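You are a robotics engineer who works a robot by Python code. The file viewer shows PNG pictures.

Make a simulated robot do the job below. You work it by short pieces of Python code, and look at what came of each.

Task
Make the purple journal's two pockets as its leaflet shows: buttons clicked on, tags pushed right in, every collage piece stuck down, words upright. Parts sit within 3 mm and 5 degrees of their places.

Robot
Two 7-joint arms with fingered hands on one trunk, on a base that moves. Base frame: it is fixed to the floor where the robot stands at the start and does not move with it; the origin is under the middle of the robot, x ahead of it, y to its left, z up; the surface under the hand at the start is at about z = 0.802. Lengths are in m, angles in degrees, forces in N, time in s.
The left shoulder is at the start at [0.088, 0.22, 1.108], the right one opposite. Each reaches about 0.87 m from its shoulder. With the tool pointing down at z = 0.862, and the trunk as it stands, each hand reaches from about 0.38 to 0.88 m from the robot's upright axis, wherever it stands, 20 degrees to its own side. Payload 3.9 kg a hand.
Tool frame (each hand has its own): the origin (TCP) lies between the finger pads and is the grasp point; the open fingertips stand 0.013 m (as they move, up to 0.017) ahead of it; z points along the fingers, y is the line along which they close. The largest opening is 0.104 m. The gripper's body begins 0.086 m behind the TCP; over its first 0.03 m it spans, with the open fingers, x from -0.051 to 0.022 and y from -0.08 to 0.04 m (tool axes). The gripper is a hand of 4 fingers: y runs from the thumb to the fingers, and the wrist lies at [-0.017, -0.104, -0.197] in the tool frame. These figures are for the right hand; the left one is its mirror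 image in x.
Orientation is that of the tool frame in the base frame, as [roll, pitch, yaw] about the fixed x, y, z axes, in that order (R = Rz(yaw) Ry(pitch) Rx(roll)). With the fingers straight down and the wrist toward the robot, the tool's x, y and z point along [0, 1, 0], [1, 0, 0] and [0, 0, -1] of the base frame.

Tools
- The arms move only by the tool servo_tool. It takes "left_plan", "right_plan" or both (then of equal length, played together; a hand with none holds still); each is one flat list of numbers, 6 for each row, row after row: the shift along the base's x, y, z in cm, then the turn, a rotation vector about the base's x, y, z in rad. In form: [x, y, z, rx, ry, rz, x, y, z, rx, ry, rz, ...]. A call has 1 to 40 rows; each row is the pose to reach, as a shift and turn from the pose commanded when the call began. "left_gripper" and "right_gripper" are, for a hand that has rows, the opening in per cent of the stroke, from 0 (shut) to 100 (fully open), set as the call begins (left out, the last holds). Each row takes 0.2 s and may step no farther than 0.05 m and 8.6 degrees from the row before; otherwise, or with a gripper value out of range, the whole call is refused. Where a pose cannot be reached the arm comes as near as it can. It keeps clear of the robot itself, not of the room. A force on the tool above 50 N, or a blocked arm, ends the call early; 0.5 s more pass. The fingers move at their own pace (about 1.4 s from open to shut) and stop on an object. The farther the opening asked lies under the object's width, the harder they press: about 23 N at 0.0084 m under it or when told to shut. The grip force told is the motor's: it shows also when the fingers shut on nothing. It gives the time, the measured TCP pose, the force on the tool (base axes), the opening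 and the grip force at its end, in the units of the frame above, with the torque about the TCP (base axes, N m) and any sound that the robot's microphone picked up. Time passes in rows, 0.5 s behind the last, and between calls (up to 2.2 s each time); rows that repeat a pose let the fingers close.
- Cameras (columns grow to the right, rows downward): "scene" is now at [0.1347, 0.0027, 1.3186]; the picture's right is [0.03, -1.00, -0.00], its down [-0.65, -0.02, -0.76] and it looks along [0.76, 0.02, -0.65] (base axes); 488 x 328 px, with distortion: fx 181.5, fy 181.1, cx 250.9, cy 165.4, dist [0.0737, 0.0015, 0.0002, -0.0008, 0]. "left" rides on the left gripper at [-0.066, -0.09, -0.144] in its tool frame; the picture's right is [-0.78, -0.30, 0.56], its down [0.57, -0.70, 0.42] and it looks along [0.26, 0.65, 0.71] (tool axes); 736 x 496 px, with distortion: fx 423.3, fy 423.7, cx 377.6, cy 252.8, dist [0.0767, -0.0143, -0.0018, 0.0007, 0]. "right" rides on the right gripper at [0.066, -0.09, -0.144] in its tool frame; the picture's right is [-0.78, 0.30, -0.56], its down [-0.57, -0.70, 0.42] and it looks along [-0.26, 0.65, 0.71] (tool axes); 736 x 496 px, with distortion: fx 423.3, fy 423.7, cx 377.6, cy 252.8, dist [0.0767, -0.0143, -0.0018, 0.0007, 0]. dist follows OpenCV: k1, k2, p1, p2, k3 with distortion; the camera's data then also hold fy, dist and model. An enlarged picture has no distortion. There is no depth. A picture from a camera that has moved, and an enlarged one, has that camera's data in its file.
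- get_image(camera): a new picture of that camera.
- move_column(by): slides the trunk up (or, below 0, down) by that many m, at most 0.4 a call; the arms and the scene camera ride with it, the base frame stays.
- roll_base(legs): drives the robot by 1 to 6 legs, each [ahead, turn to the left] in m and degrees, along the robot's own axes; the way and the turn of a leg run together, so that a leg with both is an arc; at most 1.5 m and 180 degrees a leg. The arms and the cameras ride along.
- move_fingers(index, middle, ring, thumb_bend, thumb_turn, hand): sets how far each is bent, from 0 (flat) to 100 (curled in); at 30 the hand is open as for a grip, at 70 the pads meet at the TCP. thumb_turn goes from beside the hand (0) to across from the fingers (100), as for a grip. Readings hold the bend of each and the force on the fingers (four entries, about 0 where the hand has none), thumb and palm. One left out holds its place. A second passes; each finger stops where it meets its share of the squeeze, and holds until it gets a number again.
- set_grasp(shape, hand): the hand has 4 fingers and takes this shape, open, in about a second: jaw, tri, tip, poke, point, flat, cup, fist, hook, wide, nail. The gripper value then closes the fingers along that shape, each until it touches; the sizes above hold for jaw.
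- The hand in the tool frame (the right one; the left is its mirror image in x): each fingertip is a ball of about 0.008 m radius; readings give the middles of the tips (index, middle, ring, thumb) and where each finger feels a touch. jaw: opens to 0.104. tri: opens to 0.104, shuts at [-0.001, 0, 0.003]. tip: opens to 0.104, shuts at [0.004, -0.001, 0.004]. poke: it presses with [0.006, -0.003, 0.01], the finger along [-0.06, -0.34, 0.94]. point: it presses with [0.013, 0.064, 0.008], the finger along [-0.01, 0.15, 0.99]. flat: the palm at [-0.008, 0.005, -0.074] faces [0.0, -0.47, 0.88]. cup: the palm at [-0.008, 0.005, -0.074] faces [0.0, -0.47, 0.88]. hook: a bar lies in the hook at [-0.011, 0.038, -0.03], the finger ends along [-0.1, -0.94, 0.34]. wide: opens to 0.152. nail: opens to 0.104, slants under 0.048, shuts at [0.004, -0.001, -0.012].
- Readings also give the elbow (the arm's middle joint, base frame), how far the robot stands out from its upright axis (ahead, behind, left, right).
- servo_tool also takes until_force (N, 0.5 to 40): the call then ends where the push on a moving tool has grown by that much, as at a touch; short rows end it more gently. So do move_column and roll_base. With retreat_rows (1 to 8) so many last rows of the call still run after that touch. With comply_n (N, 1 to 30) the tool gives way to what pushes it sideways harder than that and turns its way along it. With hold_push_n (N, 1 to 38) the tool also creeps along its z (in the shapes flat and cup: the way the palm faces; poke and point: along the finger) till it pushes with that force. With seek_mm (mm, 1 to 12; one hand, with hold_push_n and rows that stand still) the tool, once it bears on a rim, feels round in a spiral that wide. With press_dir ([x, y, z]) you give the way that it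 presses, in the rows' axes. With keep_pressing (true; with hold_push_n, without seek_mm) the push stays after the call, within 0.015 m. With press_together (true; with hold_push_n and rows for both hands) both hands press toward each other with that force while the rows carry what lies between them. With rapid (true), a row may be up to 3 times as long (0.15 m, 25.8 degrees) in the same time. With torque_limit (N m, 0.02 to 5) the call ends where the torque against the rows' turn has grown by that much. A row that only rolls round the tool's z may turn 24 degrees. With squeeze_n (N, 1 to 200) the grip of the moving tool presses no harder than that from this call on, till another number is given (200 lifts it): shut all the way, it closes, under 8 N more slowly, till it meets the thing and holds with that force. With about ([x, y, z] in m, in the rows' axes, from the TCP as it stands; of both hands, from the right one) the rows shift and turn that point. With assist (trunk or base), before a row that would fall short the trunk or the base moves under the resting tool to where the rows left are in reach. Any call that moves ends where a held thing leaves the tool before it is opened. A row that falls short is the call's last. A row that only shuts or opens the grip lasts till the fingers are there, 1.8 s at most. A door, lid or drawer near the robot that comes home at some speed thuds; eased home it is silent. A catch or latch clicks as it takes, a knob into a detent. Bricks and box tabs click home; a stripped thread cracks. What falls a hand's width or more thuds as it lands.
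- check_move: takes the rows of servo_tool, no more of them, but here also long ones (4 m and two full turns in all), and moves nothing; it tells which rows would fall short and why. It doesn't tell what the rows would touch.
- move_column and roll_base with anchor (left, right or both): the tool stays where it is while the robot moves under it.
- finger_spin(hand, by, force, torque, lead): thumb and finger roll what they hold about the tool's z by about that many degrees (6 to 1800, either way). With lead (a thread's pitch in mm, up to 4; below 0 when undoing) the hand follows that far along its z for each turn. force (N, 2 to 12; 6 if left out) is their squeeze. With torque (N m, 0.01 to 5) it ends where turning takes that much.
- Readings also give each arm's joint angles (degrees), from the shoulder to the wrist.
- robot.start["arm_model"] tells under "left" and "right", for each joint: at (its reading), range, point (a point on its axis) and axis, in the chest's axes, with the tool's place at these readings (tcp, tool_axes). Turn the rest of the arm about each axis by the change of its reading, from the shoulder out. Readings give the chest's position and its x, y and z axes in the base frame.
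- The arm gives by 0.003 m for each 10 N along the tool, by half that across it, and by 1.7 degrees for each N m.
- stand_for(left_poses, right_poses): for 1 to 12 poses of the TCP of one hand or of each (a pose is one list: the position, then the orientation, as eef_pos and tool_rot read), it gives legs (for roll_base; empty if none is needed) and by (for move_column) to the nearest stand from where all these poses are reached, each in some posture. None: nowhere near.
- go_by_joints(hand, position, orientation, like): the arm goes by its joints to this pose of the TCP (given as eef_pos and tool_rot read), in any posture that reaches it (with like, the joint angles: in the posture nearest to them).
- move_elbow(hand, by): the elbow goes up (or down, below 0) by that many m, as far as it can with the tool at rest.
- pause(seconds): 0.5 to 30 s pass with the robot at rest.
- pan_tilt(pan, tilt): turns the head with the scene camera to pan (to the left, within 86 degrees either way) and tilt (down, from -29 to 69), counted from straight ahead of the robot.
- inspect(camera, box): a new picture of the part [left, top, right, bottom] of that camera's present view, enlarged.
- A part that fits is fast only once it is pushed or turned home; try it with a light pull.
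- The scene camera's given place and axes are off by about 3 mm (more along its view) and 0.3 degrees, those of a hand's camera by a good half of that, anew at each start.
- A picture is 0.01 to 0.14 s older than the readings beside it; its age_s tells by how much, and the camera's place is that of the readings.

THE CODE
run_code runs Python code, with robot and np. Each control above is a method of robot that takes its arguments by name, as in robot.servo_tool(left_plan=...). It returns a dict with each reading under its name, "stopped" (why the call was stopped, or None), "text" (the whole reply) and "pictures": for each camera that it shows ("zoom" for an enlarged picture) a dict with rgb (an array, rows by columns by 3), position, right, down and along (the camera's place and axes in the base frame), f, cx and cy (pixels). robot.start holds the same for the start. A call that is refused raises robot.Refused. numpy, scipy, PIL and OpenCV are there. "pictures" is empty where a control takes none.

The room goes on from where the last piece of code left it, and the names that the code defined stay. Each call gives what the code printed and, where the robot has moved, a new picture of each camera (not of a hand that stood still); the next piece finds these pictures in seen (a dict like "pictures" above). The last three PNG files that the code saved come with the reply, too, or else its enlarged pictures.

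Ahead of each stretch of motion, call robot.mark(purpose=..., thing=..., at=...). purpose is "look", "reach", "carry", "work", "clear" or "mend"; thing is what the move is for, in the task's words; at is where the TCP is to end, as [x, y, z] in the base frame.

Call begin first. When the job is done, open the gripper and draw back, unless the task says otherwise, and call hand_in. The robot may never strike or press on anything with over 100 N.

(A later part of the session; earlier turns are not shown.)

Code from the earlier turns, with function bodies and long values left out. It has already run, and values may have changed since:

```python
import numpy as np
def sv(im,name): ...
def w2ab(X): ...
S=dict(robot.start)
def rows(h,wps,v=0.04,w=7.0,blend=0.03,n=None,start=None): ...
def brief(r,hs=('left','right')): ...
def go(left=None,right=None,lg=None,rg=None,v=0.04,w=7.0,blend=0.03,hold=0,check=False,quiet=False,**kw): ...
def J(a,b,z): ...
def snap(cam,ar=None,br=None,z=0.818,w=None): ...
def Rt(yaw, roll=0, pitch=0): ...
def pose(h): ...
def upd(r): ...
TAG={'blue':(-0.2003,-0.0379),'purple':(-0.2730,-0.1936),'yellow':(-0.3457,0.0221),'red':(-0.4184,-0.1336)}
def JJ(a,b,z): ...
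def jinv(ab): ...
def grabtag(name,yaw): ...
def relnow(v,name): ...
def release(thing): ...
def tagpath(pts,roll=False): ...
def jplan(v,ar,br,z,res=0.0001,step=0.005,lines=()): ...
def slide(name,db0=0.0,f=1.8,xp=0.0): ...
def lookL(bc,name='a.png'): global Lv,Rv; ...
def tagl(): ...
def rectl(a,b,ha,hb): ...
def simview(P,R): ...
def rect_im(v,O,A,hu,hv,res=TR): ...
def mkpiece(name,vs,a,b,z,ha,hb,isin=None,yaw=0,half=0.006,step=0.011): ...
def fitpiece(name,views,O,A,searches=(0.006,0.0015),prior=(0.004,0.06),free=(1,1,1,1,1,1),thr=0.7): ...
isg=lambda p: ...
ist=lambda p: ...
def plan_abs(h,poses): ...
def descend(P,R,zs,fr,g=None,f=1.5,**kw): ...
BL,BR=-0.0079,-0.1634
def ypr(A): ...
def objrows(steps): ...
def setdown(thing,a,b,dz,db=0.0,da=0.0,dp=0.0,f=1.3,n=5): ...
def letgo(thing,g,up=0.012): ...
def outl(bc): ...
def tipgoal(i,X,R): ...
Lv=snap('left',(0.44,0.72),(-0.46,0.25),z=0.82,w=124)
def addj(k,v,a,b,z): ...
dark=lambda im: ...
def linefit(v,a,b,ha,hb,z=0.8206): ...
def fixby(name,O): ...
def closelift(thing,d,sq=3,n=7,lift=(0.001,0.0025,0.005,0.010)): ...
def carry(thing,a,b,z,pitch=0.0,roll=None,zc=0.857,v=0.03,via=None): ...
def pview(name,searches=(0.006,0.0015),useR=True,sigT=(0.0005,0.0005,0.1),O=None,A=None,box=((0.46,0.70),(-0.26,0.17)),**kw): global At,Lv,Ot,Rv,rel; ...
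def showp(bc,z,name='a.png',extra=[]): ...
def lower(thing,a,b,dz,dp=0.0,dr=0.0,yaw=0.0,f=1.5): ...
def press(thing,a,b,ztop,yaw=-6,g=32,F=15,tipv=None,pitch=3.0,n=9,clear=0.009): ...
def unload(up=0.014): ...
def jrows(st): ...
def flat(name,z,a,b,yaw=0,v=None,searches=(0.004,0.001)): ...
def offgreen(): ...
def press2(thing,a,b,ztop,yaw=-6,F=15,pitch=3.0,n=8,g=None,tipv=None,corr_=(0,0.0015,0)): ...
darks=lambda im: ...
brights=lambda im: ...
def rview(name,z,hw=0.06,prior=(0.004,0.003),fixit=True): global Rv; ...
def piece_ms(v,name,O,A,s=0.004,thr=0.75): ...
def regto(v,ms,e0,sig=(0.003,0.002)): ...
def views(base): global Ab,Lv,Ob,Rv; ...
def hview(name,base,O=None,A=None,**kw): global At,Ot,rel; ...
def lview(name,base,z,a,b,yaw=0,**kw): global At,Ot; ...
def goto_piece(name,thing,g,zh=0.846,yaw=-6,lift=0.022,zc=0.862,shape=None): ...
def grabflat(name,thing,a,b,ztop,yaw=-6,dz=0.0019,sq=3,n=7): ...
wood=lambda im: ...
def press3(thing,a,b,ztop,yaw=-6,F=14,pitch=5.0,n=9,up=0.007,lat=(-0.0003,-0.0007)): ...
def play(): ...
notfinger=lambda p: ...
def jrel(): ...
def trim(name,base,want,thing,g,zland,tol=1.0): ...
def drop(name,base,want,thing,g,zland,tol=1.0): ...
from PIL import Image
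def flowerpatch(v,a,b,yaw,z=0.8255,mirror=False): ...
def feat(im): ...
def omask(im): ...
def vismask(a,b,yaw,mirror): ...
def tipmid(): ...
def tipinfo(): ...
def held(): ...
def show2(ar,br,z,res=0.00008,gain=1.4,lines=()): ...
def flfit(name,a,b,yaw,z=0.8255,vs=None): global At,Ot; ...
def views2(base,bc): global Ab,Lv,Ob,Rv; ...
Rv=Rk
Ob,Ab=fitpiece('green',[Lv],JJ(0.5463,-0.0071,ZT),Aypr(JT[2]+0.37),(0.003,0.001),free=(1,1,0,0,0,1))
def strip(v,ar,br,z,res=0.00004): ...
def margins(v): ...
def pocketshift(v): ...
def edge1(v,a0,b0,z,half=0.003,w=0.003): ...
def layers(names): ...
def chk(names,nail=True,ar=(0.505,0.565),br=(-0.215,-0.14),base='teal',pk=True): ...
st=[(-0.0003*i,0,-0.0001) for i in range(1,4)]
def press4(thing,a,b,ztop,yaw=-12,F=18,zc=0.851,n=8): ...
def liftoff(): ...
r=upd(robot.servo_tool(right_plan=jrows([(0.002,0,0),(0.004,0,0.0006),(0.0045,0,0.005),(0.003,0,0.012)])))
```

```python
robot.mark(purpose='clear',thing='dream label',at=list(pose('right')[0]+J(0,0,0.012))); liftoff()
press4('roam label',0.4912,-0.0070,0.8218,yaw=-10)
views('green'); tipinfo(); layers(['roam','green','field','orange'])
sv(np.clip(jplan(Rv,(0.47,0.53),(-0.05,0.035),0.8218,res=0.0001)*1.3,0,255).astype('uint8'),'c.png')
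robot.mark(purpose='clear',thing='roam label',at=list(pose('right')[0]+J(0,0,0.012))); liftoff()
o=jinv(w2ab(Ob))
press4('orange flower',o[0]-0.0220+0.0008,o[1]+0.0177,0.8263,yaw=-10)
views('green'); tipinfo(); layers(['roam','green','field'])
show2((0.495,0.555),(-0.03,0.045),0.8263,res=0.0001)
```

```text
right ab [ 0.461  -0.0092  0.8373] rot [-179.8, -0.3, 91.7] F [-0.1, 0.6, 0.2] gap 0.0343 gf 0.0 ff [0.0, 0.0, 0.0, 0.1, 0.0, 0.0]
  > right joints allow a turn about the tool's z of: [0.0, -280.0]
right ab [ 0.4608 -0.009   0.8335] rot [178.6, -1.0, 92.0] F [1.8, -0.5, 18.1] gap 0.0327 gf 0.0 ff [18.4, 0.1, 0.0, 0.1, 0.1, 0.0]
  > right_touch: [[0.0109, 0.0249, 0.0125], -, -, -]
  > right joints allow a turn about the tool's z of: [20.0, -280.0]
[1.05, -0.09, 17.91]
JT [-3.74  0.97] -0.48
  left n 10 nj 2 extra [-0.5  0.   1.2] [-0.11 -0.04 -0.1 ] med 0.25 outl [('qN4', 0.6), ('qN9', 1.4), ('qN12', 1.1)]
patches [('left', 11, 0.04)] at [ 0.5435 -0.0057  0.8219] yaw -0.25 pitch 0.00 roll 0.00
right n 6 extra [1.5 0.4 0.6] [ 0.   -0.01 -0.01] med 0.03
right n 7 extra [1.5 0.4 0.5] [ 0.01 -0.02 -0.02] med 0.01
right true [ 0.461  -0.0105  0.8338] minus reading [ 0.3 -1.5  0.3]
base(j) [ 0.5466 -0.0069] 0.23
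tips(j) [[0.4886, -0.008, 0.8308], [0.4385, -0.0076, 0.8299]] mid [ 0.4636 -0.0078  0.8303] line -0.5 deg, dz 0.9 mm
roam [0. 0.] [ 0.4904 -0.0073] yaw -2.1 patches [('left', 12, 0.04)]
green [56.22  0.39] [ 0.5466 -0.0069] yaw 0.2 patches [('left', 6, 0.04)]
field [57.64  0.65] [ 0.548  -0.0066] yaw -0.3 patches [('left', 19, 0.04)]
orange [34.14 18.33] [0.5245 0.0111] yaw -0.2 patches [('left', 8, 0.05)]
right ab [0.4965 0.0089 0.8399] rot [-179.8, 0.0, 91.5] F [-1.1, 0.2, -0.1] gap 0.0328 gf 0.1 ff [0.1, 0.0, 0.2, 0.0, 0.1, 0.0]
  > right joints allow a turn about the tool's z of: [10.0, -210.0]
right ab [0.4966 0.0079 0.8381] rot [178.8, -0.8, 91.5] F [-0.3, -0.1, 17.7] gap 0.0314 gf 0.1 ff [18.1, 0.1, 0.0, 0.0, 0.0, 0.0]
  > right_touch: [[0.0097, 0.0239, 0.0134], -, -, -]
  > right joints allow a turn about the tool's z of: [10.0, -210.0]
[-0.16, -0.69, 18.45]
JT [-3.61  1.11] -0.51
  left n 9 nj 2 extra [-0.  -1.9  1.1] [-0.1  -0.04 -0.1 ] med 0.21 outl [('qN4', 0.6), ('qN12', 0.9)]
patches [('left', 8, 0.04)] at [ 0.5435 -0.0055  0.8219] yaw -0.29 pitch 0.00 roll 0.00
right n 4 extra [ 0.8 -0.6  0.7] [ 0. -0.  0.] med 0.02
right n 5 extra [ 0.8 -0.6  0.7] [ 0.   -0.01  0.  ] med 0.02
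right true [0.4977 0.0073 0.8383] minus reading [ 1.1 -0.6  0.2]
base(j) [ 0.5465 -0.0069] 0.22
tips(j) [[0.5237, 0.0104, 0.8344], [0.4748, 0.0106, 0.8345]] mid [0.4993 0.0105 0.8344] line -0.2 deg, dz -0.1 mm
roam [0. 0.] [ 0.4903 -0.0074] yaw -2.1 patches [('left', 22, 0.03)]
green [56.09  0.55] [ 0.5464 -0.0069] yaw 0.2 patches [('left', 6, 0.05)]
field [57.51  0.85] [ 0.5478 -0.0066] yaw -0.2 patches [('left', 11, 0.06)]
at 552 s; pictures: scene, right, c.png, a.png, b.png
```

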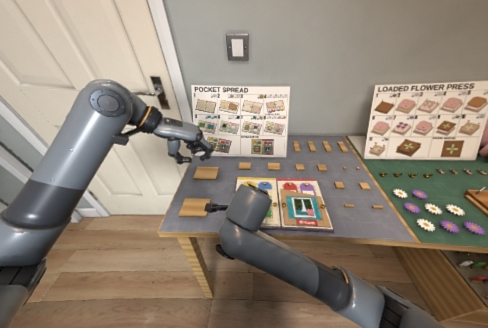

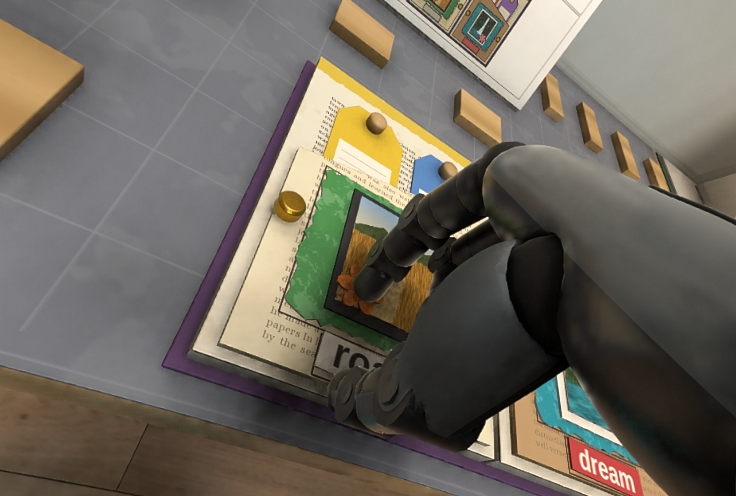

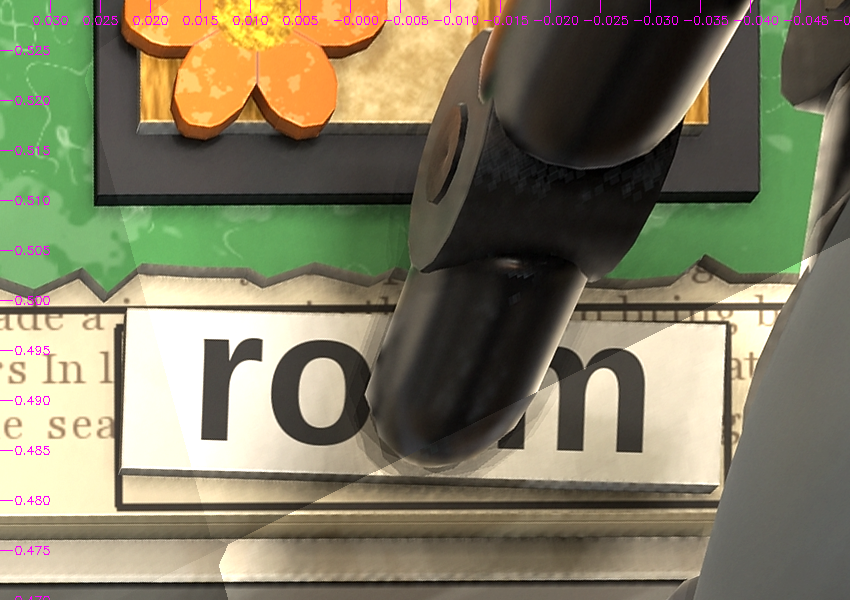

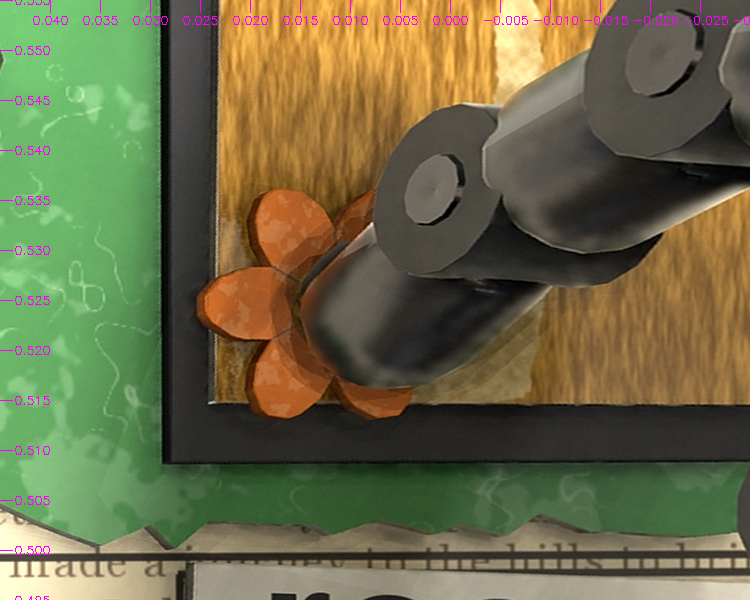

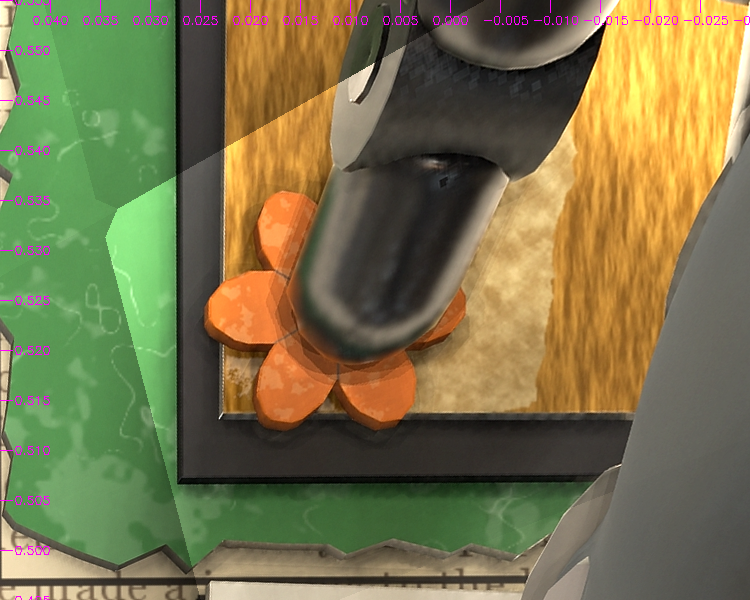

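```python
fin=J(0.47,-0.26,0.96)
robot.mark(purpose='clear',thing='orange flower',at=list(fin)); liftoff()
P0,R0=pose('right'); Pl,Rl=pose('left')
go(right=[(P0+J(-0.003,-0.012,0.04),R0),(fin,Rt(0,0,0))],left=[(Pl,Rl)],v=0.04,blend=0.03,rg=100,lg=100) if False else None
rr=rows('right',[(P0+J(-0.003,-0.012,0.04),R0),(fin,Rt(0,0,0))],0.04,7.0,0.03)
r=upd(robot.servo_tool(right_plan=[float(round(t_,5)) for t_ in rr.ravel()],left_plan=[0.0]*(6*len(rr)),right_gripper=100,left_gripper=100)); brief(r,['left','right'])
views('teal')
layers(['dream','teal','white','wf','pink']); layers(['roam','green','black','field','orange']); pocketshift(Lv); margins(Lv)
L5_=snap('left',(0.465,0.69),(-0.25,0.08),z=0.818,w=80); L5_.extra=Lv.extra.copy()
for n in ('yellow','blue','red','purple'):
    b_=TAG[n][1]+0.009+(0.002 if n=='red' else 0); top=edge1(L5_,0.660,b_,0.8176,w=0.002)
    pb=edge1(L5_,0.4798,{'yellow':0.035,'blue':-0.05,'red':-0.12,'purple':-0.205}[n],0.8206,half=0.002); pt=edge1(L5_,0.6835,b_,0.8164,half=0.002)
    print(n,'top - pocket bottom %.1f mm   page top - tag top %.1f'%((top-pb)*1000,(pt-top)*1000))
for bc in (BL,BR): print({k:x.tolist() for k,x in linefit(L5_,0.547,bc,0.046,0.052).items()})
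sv(jplan(L5_,(0.465,0.69),(-0.25,0.08),0.8218,res=0.00028,step=0),'a.png')
Image.fromarray(robot.inspect(camera='scene',box=[185,100,365,240])['pictures']['zoom']['rgb']).resize((1080,840),Image.BICUBIC).save('b.png')
```

```text
left ab [0.5681 0.1662 0.9899] rot [172.3, 0.1, 31.7] F [0.2, -0.4, 0.4] gap 0.092 gf 0.1 ff [0.1, 0.0, 0.0, 0.1, 0.0, 0.0]
right ab [ 0.4827 -0.1507  0.9318] rot [180.0, -0.1, 97.7] F [0.2, 0.0, -0.5] gap 0.0974 gf 0.1 ff [0.1, 0.0, 0.0, 0.1, 0.1, 0.1]
  > right hand out of reach, approached as far as the arm can: row 7 (row 7: joint 4, 6 at its end (1 is at the shoulder); short by 0.027 m and 1.0 degrees)
  > left joints allow a turn about the tool's z of: [160.0, -180.0]
  > right joints allow a turn about the tool's z of: [0.0, -260.0]
JT [-3.07  0.98] -0.16
  left n 11 nj 2 extra [-0.9 -1.6  1. ] [-0.09 -0.05 -0.1 ] med 0.63 outl [('qN0', 0.6), ('qN4', 0.7), ('qN5', 0.8), ('qN8', 1.2), ('qN9', 1.5), ('qN12', 0.7)]
patches [('left', 6, 0.06)] at [ 0.5427 -0.1604  0.8219] yaw -0.60 pitch 0.00 roll 0.00
right n 7 extra [1.3 0.7 0.2] [ 0.13 -0.07 -0.11] med 0.08
right n 7 extra [1.2 0.7 0.2] [ 0.13 -0.06 -0.13] med 0.07
right true [ 0.4829 -0.1518  0.9321] minus reading [ 0.2 -1.1  0.3]
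base(j) [ 0.546  -0.1614] -0.45
dream [0. 0.] [ 0.4906 -0.1643] yaw -1.8 patches [('left', 19, 0.03)]
teal [55.47  2.92] [ 0.5461 -0.1614] yaw -0.3 patches [('left', 6, 0.07)]
white [55.11  1.92] [ 0.5457 -0.1624] yaw -0.2 edges [(92, 0.07)]
wf [55.41  0.63] [ 0.546  -0.1637] yaw -0.7 patches [('left', 33, 0.07)]
pink [ 34.43 -16.2 ] [ 0.525  -0.1805] yaw -1.8 patches [('left', 9, 0.07)]
roam [0. 0.] [ 0.4905 -0.0073] yaw -2.3 patches [('left', 22, 0.04)]
green [56.33  0.52] [ 0.5468 -0.0068] yaw 0.2 patches [('left', 7, 0.07)]
black [56.9   0.38] [ 0.5474 -0.0069] yaw 0.1 edges [(89, 0.08)]
field [57.63  0.78] [ 0.5481 -0.0065] yaw -0.4 patches [('left', 19, 0.04)]
orange [34.22 18.47] [0.5247 0.0112] yaw -0.2 patches [('left', 8, 0.05)]
page [(0.668, -0.105, -0.550000011920929, 1.0199999809265137), (0.668, -0.16, -0.6399999856948853, 1.100000023841858), (0.668, -0.215, -0.6399999856948853, 1.4299999475479126), (0.641, -0.107, -0.38999998569488525, 0.8799999952316284)]
pocket [(0.491, -0.207, 0.8600000143051147, -0.4699999988079071), (0.49, -0.118, 0.9800000190734863, -0.6899999976158142), (0.607, -0.118, 0.5799999833106995, -0.4300000071525574), (0.601, -0.15, 0.5899999737739563, -0.3400000035762787)]
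pocket rel page [ 1.32 -1.51]
left {'bot-0.12': np.float64(4.94), 'bot-0.16': np.float64(5.5), 'bot-0.21': np.float64(4.82), 'left0.50': np.float64(7.96), 'left0.60': np.float64(7.96)}
yellow top - pocket bottom 180.8 mm   page top - tag top 23.5
blue top - pocket bottom 180.8 mm   page top - tag top 23.6
red top - pocket bottom 179.8 mm   page top - tag top 23.6
purple top - pocket bottom 180.3 mm   page top - tag top 23.2
{'top': [0.5922, 0.5921], 'bot': [0.5007, 0.5003], 'left': [0.0436, 0.0437], 'right': [-0.0592, -0.0591]}
{'top': [0.5932, 0.5932], 'bot': [0.5009, 0.5013], 'left': [-0.1116, -0.1113], 'right': [-0.2151, -0.2148]}
at 582 s; pictures: scene, right, left, a.png, b.png
```

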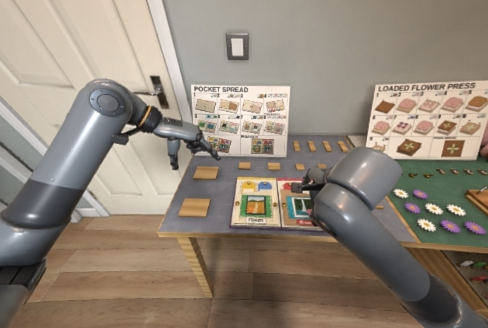

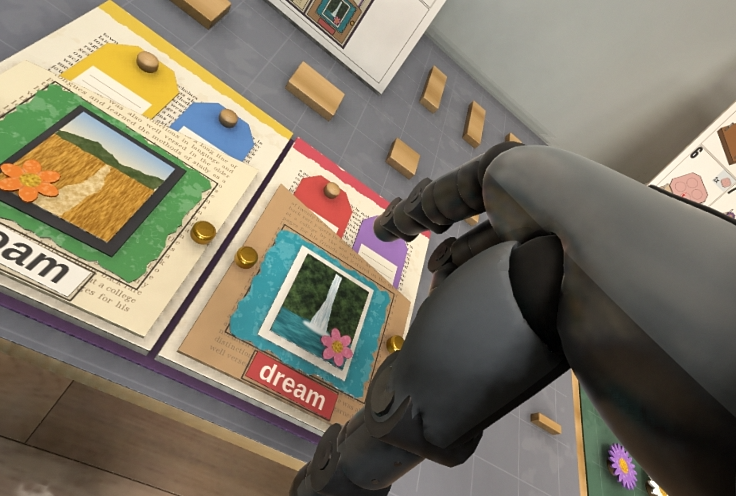

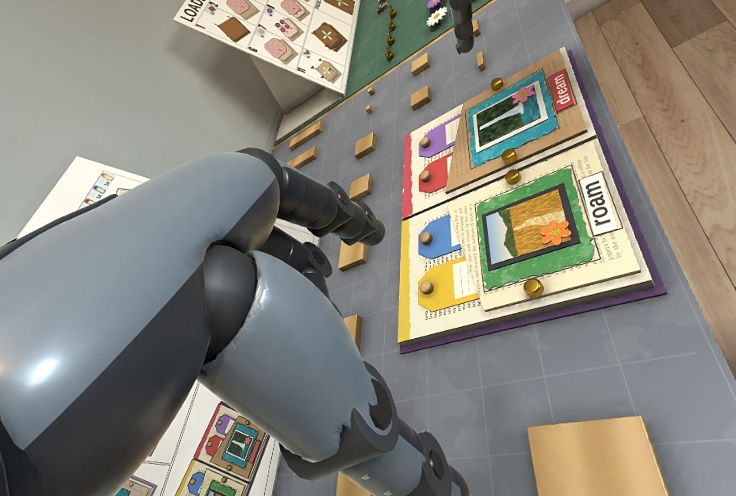

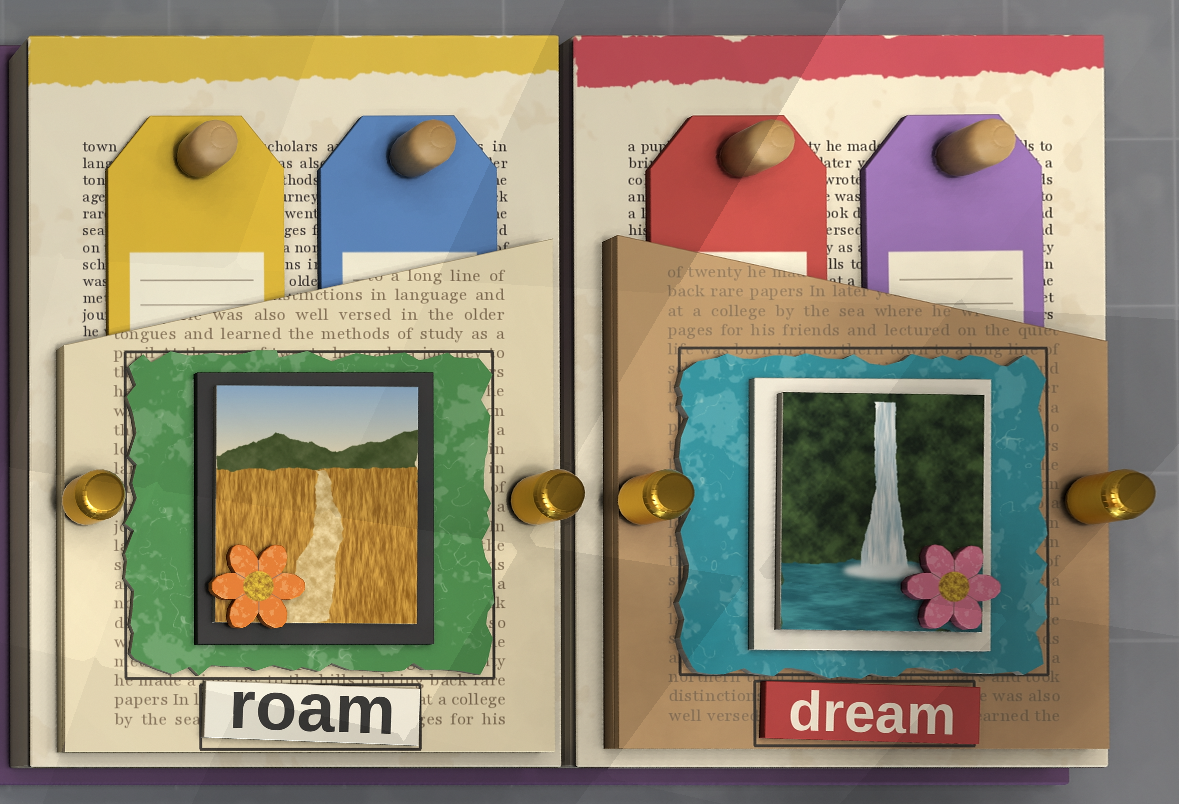

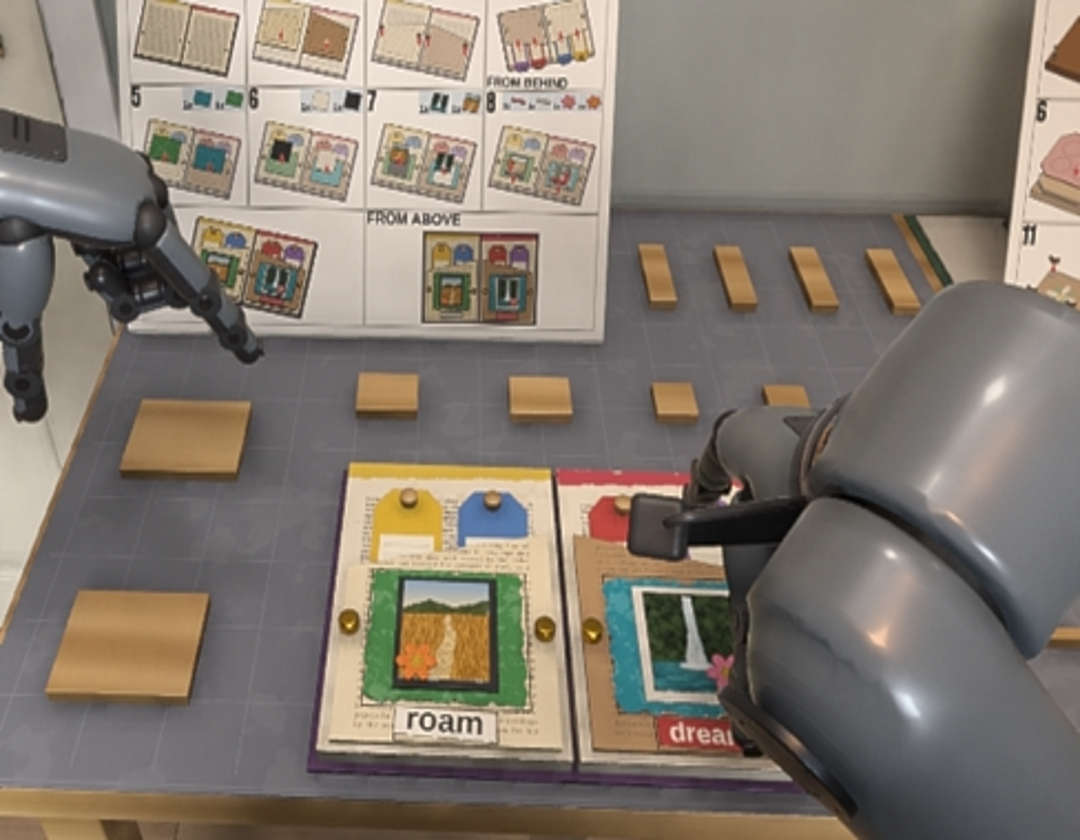

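```python
print(S['right_joint angles']); P0,R0=pose('right'); fin=J(0.54,-0.31,0.945)
go(right=[(P0+J(0.03,-0.05,0.003),Rt(0,0,0)),(fin,Rt(8,0,0))],v=0.04,check=True)
```

```text
[21.7, 32.7, -27.9, 143.9, 16.9, -115.2, 53.3]
every row is in reach
right fingertips at the last pose, as now bent (base frame): [[0.641, -0.16, 0.938], [0.59, -0.202, 0.987], [0.594, -0.221, 0.995], [0.534, -0.211, 0.94]]
at 584 s; pictures: scene
```

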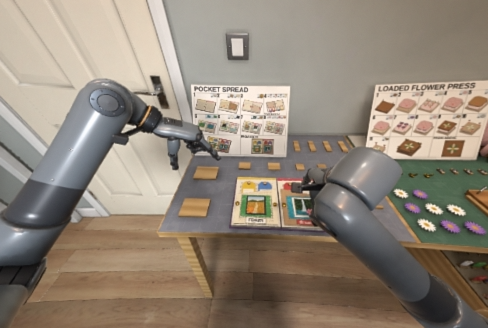

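```python
robot.mark(purpose='clear',thing='purple journal',at=list(fin))
go(right=[(P0+J(0.03,-0.05,0.003),Rt(0,0,0)),(fin,Rt(8,0,0))],v=0.04)
Image.fromarray(robot.inspect(camera='scene',box=[222,168,346,240])['pictures']['zoom']['rgb']).resize((1100,640),Image.BICUBIC).save('a.png')
Image.fromarray(robot.inspect(camera='scene',box=[160,70,488,290])['pictures']['zoom']['rgb']).resize((976,656),Image.BICUBIC).save('b.png')
Image.fromarray(robot.start['pictures']['scene']['rgb']).resize((976,656),Image.BICUBIC).save('c.png')
```

```text
right ab [ 0.5362 -0.3089  0.9417] rot [180.0, -0.1, 109.7] F [0.2, 0.2, 0.0] gap 0.0974 gf 0.0 ff [0.1, 0.0, 0.0, 0.0, 0.1, 0.0]
  > right joints allow a turn about the tool's z of: [120.0, -210.0]
at 587 s; pictures: scene, right, a.png, b.png, c.png
```

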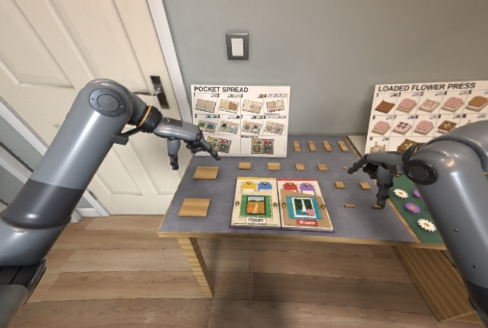

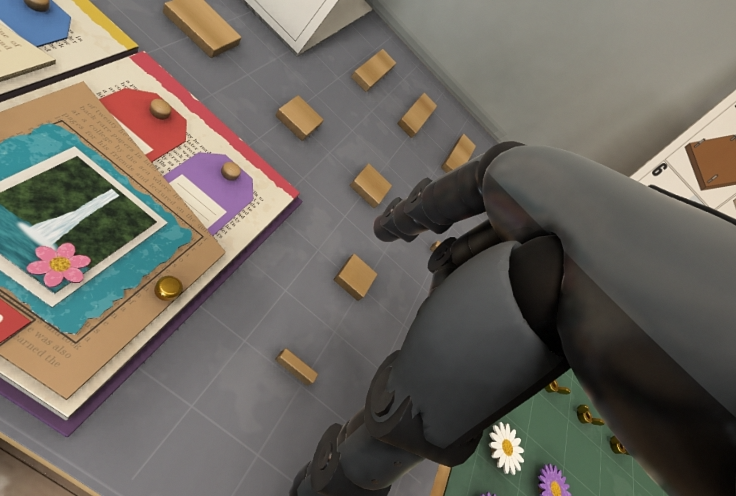

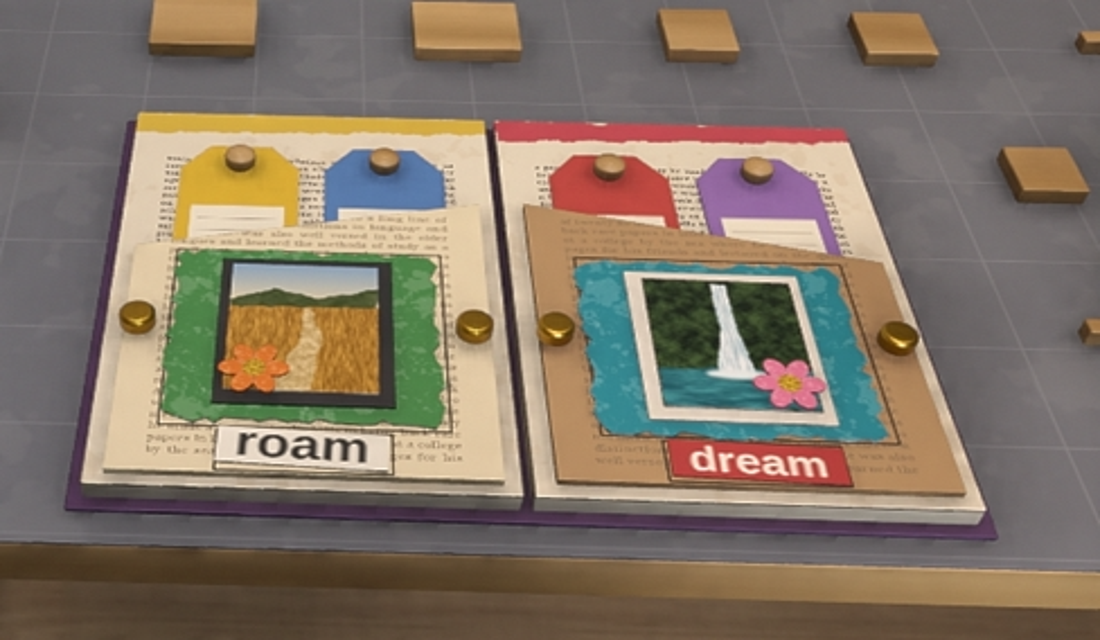

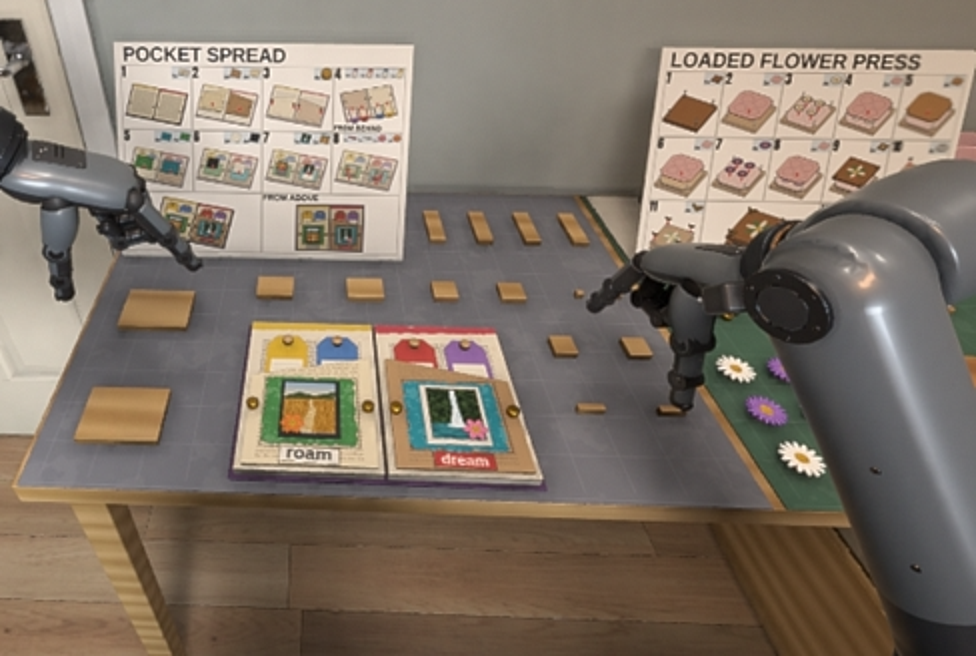

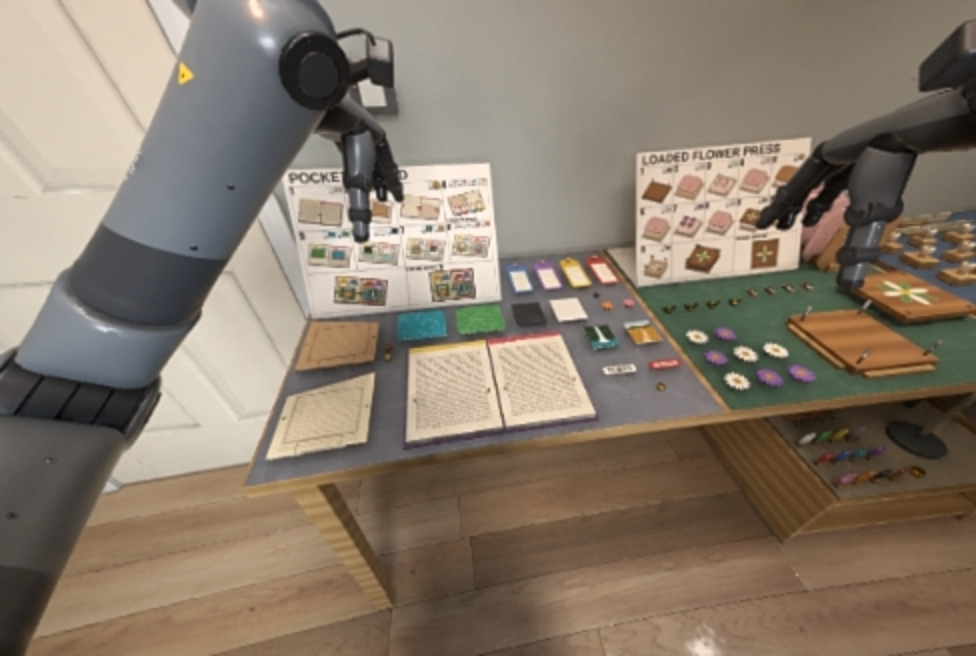

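Request:
hand_in()

```text
Handed in.
```

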